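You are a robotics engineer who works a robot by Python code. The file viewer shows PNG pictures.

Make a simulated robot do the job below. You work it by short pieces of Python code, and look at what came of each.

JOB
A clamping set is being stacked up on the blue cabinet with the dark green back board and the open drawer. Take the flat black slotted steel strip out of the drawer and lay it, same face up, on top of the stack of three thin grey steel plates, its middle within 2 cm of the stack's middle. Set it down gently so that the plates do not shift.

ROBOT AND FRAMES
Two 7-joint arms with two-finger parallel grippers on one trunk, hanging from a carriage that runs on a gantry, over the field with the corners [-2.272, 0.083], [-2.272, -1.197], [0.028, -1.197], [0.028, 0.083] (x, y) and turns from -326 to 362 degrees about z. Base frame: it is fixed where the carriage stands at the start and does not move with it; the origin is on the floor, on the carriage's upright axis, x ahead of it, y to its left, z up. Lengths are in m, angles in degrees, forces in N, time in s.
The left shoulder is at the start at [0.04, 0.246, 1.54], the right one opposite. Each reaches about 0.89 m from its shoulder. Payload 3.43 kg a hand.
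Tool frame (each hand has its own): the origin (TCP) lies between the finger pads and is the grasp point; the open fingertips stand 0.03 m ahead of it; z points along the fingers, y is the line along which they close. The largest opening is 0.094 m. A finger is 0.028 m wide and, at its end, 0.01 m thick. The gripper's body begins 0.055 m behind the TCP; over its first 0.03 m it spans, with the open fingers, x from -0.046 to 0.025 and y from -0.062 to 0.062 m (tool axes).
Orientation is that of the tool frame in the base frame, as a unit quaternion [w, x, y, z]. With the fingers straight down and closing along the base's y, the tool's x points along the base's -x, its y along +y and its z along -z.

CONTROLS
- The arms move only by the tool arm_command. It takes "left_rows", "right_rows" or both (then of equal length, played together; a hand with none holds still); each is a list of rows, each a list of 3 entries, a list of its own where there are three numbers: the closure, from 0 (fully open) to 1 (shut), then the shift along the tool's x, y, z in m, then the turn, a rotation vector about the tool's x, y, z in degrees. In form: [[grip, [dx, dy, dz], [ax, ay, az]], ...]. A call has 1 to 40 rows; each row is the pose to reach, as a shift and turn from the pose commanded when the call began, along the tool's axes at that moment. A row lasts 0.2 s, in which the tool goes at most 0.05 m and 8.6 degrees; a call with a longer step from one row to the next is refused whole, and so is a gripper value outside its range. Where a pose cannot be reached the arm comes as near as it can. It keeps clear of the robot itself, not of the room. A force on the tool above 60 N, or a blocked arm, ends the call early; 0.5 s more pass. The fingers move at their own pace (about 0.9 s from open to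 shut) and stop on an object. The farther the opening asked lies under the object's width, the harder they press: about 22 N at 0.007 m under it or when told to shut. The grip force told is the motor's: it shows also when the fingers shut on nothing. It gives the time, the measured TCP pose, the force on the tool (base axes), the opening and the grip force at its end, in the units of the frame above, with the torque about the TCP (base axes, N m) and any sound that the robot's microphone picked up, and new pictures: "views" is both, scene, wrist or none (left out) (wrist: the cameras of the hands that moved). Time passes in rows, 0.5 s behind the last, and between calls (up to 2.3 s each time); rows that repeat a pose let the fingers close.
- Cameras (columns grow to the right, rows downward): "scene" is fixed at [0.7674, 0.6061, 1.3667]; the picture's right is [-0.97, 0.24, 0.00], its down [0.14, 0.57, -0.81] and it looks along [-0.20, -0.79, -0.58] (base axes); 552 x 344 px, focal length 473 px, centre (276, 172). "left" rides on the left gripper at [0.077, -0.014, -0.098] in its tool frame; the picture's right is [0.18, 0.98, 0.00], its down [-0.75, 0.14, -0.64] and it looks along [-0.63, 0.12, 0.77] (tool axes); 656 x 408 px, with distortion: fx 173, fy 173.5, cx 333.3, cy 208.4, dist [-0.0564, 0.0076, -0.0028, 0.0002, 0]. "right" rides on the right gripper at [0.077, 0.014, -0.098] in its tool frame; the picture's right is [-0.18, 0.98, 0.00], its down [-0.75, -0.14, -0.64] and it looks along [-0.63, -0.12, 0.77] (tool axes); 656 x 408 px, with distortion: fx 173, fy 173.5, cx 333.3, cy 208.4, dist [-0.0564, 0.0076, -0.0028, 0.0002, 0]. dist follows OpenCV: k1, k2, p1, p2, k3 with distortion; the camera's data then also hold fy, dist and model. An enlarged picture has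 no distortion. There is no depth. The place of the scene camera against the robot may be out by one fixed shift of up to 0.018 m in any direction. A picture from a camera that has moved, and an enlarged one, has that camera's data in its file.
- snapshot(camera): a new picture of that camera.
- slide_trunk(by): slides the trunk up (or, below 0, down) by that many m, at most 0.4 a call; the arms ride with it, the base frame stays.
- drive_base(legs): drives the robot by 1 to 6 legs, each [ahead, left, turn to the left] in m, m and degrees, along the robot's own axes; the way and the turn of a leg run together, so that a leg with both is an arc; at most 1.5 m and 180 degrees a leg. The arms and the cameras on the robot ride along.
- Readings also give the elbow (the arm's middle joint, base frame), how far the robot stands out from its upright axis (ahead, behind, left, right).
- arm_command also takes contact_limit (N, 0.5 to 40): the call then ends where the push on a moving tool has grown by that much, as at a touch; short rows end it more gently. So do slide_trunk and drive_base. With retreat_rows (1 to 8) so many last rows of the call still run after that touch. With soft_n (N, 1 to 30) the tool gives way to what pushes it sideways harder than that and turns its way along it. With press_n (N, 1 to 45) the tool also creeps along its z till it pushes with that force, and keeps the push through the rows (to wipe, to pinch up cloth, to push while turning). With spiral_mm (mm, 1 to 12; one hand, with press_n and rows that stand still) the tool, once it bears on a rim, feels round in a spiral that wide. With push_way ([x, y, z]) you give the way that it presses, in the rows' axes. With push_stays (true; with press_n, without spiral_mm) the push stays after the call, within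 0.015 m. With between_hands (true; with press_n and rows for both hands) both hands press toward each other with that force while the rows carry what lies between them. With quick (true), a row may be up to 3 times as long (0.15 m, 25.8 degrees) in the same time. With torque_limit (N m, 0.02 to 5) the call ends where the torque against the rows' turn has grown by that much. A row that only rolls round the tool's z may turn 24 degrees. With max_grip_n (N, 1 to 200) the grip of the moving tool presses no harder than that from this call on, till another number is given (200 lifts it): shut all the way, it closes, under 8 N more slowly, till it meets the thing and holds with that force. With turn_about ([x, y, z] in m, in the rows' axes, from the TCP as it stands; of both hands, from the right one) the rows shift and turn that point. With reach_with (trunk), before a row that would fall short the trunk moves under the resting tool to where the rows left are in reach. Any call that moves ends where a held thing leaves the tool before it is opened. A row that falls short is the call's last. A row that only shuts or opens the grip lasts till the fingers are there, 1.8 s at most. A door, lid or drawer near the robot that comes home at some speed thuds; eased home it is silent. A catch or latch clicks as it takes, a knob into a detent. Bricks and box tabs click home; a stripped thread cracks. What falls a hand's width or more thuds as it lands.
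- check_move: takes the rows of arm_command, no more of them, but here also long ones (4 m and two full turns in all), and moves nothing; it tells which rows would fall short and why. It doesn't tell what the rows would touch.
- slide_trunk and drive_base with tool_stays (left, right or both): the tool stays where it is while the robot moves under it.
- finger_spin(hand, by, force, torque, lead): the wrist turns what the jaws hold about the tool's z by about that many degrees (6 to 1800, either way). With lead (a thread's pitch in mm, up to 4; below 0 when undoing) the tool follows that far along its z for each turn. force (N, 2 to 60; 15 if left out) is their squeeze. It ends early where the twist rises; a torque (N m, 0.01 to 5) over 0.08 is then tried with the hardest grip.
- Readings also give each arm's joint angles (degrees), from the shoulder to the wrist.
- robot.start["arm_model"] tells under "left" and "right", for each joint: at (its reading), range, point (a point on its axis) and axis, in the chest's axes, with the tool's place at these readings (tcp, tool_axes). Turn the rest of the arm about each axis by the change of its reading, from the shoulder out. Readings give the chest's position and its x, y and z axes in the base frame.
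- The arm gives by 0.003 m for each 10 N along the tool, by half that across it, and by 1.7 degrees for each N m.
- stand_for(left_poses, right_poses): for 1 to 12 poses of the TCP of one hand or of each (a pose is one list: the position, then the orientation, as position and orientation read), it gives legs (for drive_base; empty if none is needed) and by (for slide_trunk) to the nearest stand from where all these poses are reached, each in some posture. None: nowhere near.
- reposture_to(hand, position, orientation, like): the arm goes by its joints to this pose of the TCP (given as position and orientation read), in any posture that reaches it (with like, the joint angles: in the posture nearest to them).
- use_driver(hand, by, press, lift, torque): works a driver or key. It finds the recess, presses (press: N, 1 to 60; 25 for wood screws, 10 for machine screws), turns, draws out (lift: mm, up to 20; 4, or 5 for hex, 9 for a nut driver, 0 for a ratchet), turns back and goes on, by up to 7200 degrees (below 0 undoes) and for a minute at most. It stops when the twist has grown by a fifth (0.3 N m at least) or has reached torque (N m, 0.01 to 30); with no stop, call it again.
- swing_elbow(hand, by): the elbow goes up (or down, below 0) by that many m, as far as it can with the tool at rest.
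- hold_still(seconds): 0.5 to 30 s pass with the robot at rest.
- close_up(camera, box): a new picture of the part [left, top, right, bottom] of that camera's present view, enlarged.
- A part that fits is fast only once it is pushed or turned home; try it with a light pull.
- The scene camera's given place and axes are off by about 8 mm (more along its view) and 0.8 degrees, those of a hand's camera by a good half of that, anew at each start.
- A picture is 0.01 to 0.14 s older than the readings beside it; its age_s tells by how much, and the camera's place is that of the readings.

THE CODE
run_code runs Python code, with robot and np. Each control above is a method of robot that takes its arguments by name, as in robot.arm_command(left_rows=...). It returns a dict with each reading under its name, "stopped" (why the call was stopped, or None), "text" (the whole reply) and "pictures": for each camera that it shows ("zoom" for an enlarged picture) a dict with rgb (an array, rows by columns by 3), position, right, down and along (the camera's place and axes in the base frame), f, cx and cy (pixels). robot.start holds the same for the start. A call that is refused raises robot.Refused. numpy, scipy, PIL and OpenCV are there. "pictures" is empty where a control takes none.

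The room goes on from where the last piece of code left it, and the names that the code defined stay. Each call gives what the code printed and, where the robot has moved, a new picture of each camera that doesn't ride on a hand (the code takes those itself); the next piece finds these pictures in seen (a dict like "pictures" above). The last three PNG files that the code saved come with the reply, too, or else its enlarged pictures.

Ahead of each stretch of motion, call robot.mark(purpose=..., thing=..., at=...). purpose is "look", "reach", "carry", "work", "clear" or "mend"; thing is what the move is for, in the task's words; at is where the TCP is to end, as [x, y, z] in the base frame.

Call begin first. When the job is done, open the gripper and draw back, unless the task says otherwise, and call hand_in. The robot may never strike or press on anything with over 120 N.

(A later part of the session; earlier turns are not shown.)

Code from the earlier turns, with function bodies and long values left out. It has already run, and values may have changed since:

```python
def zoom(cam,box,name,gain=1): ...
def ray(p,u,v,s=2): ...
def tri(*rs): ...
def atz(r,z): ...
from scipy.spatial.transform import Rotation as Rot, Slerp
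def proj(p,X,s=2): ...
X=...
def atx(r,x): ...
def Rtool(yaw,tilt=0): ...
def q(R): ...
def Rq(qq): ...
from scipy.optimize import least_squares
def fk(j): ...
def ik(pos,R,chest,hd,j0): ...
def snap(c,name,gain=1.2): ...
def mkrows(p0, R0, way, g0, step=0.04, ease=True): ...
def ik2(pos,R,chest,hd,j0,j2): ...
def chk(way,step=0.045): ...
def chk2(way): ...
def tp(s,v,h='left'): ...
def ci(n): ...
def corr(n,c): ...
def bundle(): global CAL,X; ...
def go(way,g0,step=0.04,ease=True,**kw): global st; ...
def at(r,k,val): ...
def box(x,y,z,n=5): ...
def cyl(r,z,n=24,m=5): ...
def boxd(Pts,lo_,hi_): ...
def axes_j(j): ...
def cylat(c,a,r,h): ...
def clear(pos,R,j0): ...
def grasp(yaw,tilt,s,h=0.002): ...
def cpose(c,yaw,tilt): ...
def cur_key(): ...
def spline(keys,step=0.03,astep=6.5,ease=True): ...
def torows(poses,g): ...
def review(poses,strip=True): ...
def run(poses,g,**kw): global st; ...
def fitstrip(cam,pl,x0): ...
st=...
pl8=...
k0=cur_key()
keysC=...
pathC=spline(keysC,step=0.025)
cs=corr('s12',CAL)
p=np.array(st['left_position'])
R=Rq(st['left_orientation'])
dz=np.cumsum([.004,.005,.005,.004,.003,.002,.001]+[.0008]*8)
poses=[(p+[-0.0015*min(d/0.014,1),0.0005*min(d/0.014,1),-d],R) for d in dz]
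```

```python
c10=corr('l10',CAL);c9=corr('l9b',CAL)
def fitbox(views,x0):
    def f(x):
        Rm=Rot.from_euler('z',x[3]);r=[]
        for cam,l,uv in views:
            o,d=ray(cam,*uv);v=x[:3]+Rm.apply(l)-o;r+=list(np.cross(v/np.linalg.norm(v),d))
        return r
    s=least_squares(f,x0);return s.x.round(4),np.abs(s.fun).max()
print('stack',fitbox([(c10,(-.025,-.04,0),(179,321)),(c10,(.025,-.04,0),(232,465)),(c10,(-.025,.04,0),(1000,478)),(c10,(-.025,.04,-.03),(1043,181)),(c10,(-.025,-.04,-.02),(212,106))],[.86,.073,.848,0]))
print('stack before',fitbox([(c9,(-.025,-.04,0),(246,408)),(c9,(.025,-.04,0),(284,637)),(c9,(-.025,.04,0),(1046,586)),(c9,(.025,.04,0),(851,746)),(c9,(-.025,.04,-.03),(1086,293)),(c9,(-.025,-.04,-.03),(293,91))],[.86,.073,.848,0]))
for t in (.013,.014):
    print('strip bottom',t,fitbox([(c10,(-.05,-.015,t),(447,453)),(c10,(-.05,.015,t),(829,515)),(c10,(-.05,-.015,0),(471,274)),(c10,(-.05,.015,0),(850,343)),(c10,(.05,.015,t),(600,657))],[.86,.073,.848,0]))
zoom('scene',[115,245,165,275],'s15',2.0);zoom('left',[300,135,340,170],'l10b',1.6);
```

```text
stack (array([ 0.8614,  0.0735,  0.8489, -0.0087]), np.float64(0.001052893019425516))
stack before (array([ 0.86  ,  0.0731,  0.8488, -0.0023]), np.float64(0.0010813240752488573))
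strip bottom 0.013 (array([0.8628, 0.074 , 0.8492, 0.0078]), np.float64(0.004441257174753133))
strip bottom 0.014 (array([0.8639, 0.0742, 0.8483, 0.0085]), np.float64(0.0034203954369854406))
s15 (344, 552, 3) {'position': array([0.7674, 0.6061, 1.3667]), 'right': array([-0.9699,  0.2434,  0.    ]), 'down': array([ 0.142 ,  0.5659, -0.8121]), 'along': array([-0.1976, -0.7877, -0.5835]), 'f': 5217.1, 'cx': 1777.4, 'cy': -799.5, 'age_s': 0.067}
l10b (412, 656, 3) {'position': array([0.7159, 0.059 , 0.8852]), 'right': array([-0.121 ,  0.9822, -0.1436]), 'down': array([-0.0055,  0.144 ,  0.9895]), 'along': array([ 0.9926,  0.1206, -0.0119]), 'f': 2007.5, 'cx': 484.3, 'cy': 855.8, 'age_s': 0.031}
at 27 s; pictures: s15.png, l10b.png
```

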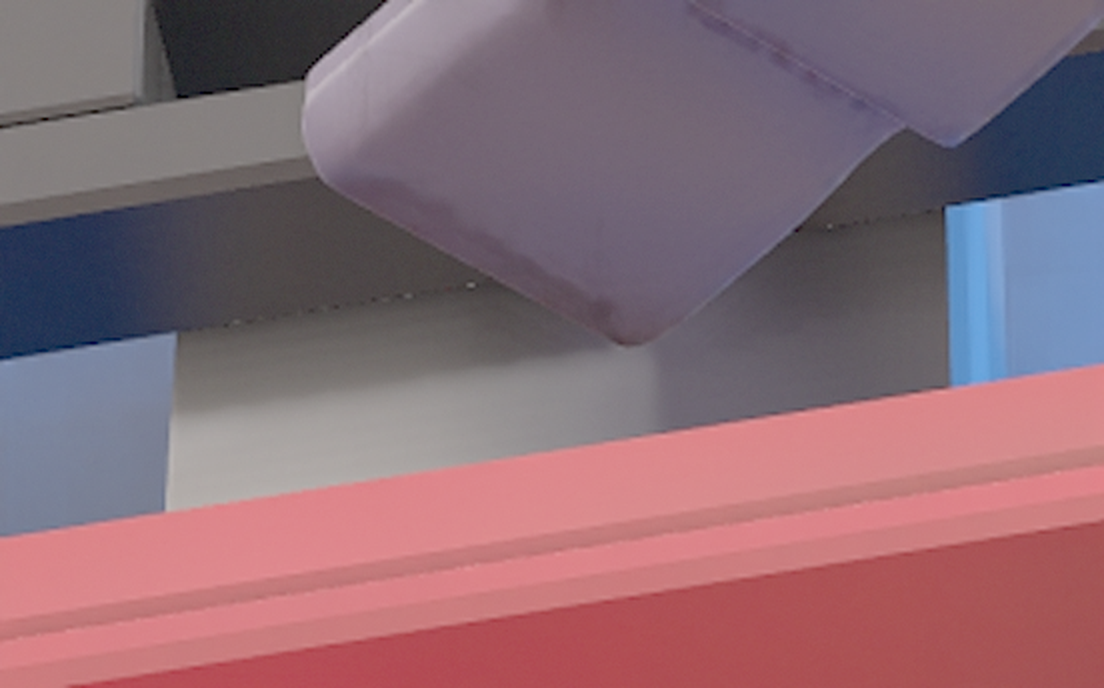

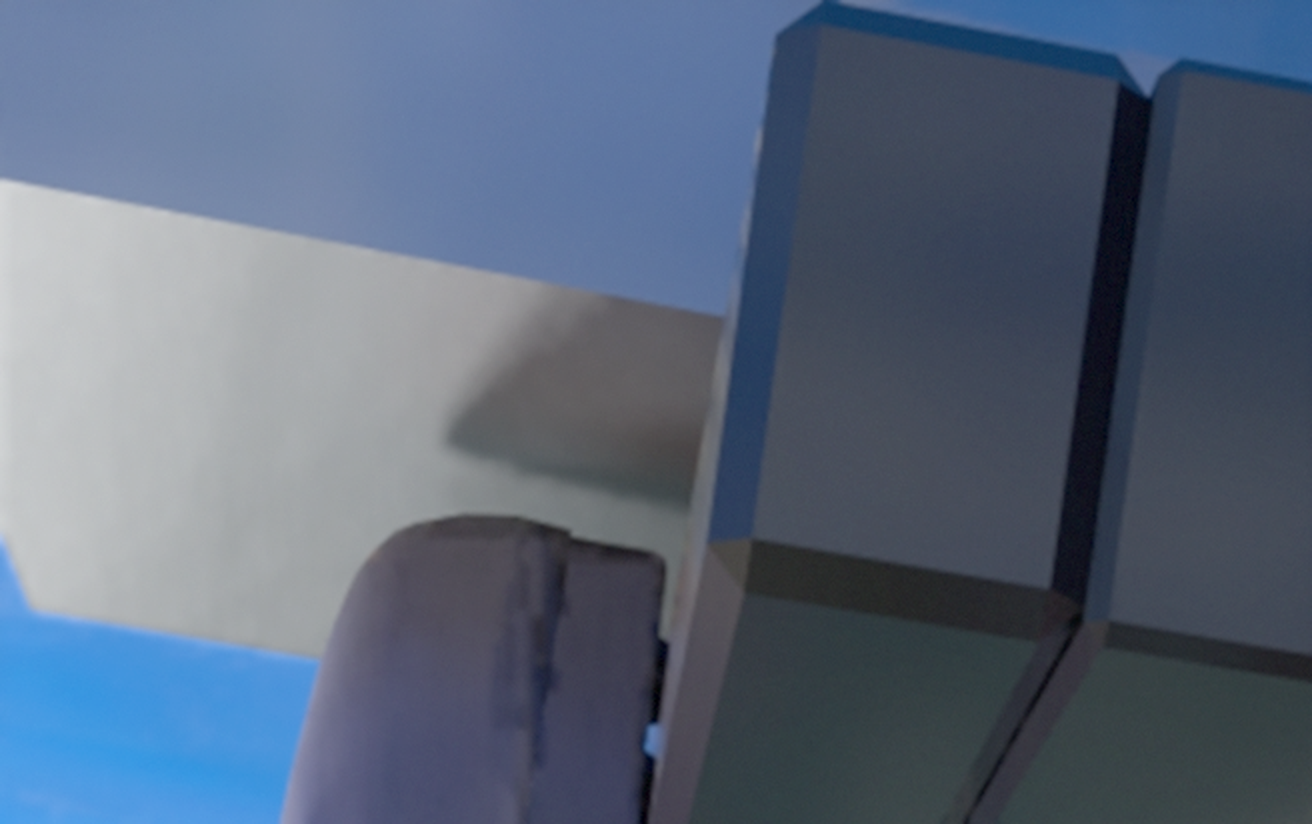

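```python
p=np.array(st['left_position']);R=Rq(st['left_orientation'])
end=p+[-0.14,0,0.11]
robot.mark(purpose="clear",thing="flat black slotted steel strip",at=end.round(3).tolist())
st=robot.arm_command(left_rows=[[0.42,[0,0,0],[0,0,0]]]);print(st['stopped'],st['left_width'],st['left_contact_force'],[l for l in st['text'].split('\n') if 'sound' in l or 'heard' in l])
if st['left_width']>0.048:
    go([(p+[-0.01,0,0.025],R,0.38),(p+[-0.05,0,0.06],R,0.2),(end,R,0)],0.42,step=0.03)
snap('left','l11',1.4);zoom('left',[290,70,410,160],'l11a',1.5);zoom('scene',[90,215,190,285],'s16',1.5);
```

```text
None 0.0546 [0.4, 0.3, 0.0] []
{'stopped': None, 't': 31.3, 'left_position': [0.6987, 0.0739, 0.9908], 'left_orientation': [0.421, -0.003, 0.907, 0.004], 'left_contact_force': [0.5, 0.1, -0.6], 'left_ft_torque': [-0.03, -0.02, 0.01], 'left_width': 0.0927, 'left_grip_force': 0.1, 'left_joint angles': [69.6, -15.1, 119.9, 124.1, 1.6, -56.3, -83.9], 'left_elbow': [0.3592, -0.212, 1.2291], "left joints allow a turn about the tool's z of": [50.0, -320.0]}
l11a (412, 656, 3) {'position': array([0.5756, 0.057 , 0.9946]), 'right': array([-0.1264,  0.9824, -0.1378]), 'down': array([-0.0069,  0.1381,  0.9904]), 'along': array([ 0.9919,  0.1261, -0.0106]), 'f': 750.4, 'cx': 251.9, 'cy': 621.3, 'age_s': 0.042}
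s16 (344, 552, 3) {'position': array([0.7674, 0.6061, 1.3667]), 'right': array([-0.9699,  0.2434,  0.    ]), 'down': array([ 0.142 ,  0.5659, -0.8121]), 'along': array([-0.1976, -0.7877, -0.5835]), 'f': 2322.3, 'cx': 944.3, 'cy': -211.3, 'age_s': 0.045}
at 31 s; pictures: scene, l11.png, l11a.png, s16.png
```

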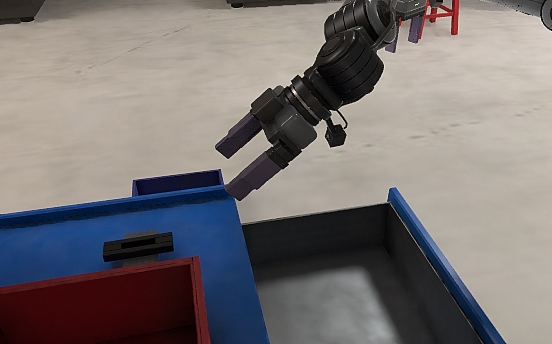

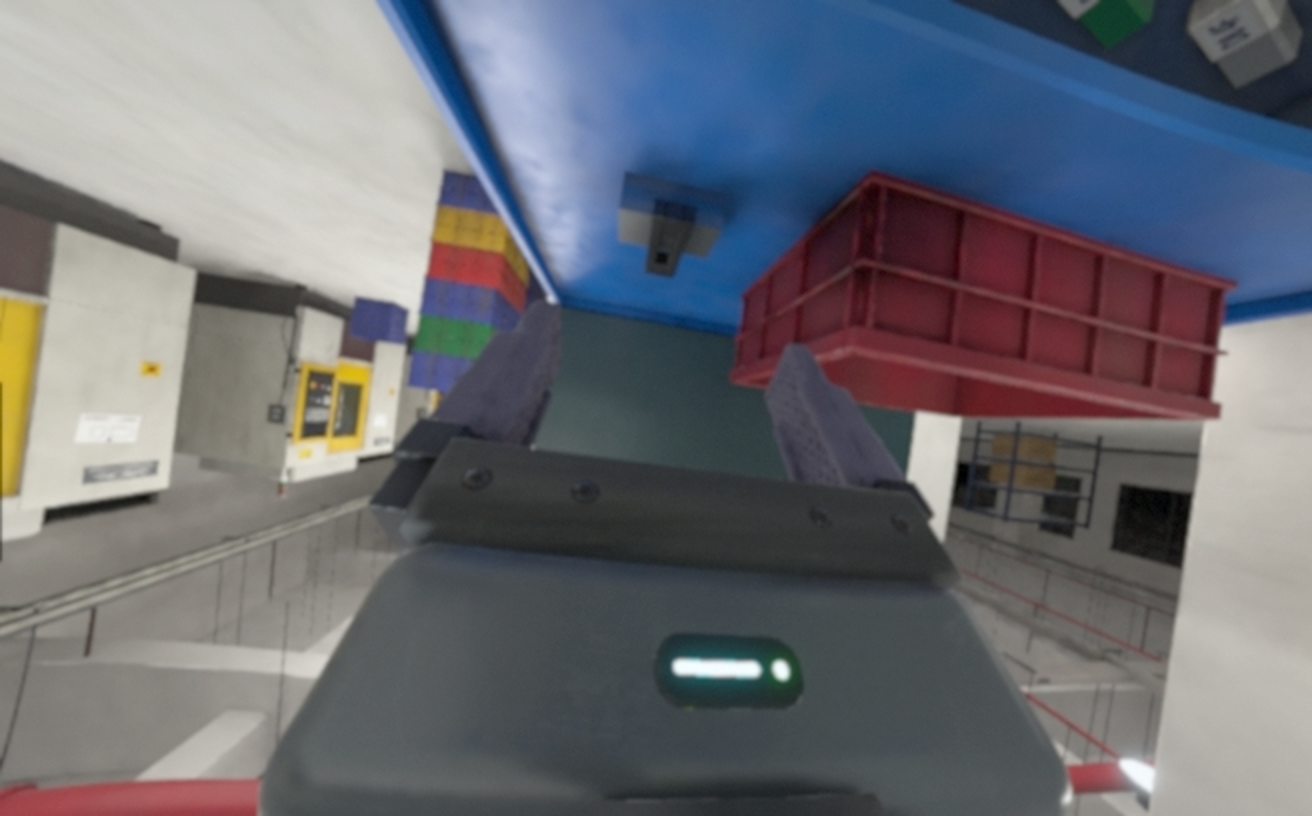

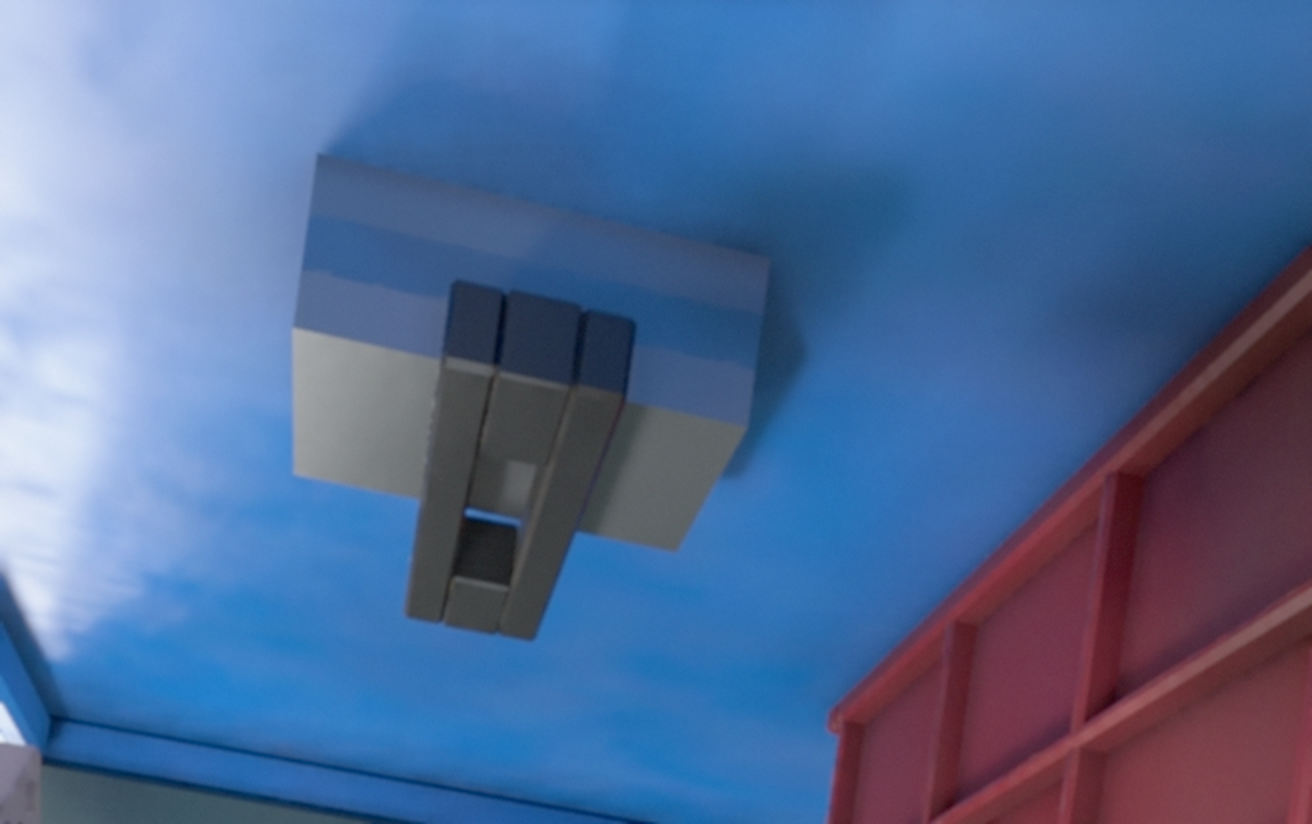

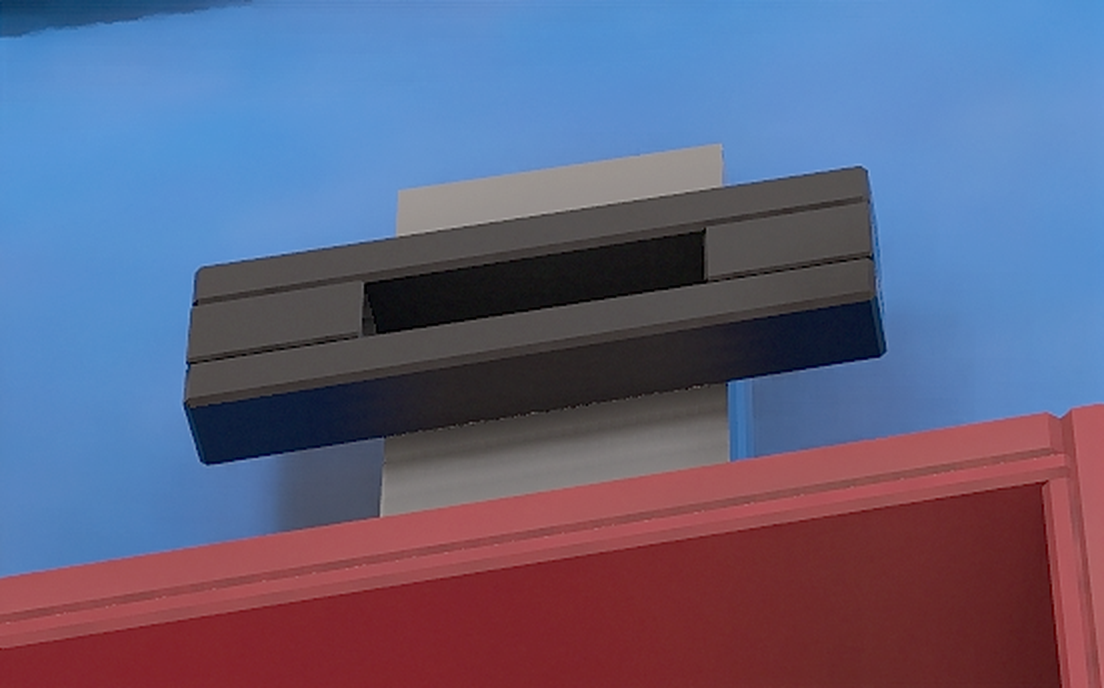

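```python
a=corr('s16',CAL);b=corr('l11a',CAL)
T=np.array([tri(ray(a,*s),ray(b,*l))[0] for s,l in[((197,268),(404,617)),((183,403),(536,641)),((877,294),(628,397)),((867,165),(441,360))]])
S_=np.mean([atz(ray(b,*l),0.8485) for l in[(292,327),(294,475),(677,550),(749,427)]],0)
print(T,T.mean(0),S_,np.linalg.norm((T.mean(0)-S_)[:2]))
```

```text
[[0.9114 0.0584 0.8625]
 [0.9112 0.0879 0.8626]
 [0.8108 0.0872 0.8626]
 [0.8112 0.0578 0.8627]] [0.86115  0.072825 0.8626  ] [0.86185  0.072225 0.8485  ] 0.0009219544457293076
at 31 s; pictures: none, as the robot has not moved
```

Request:
hand_in()

```text
Handed in.
```

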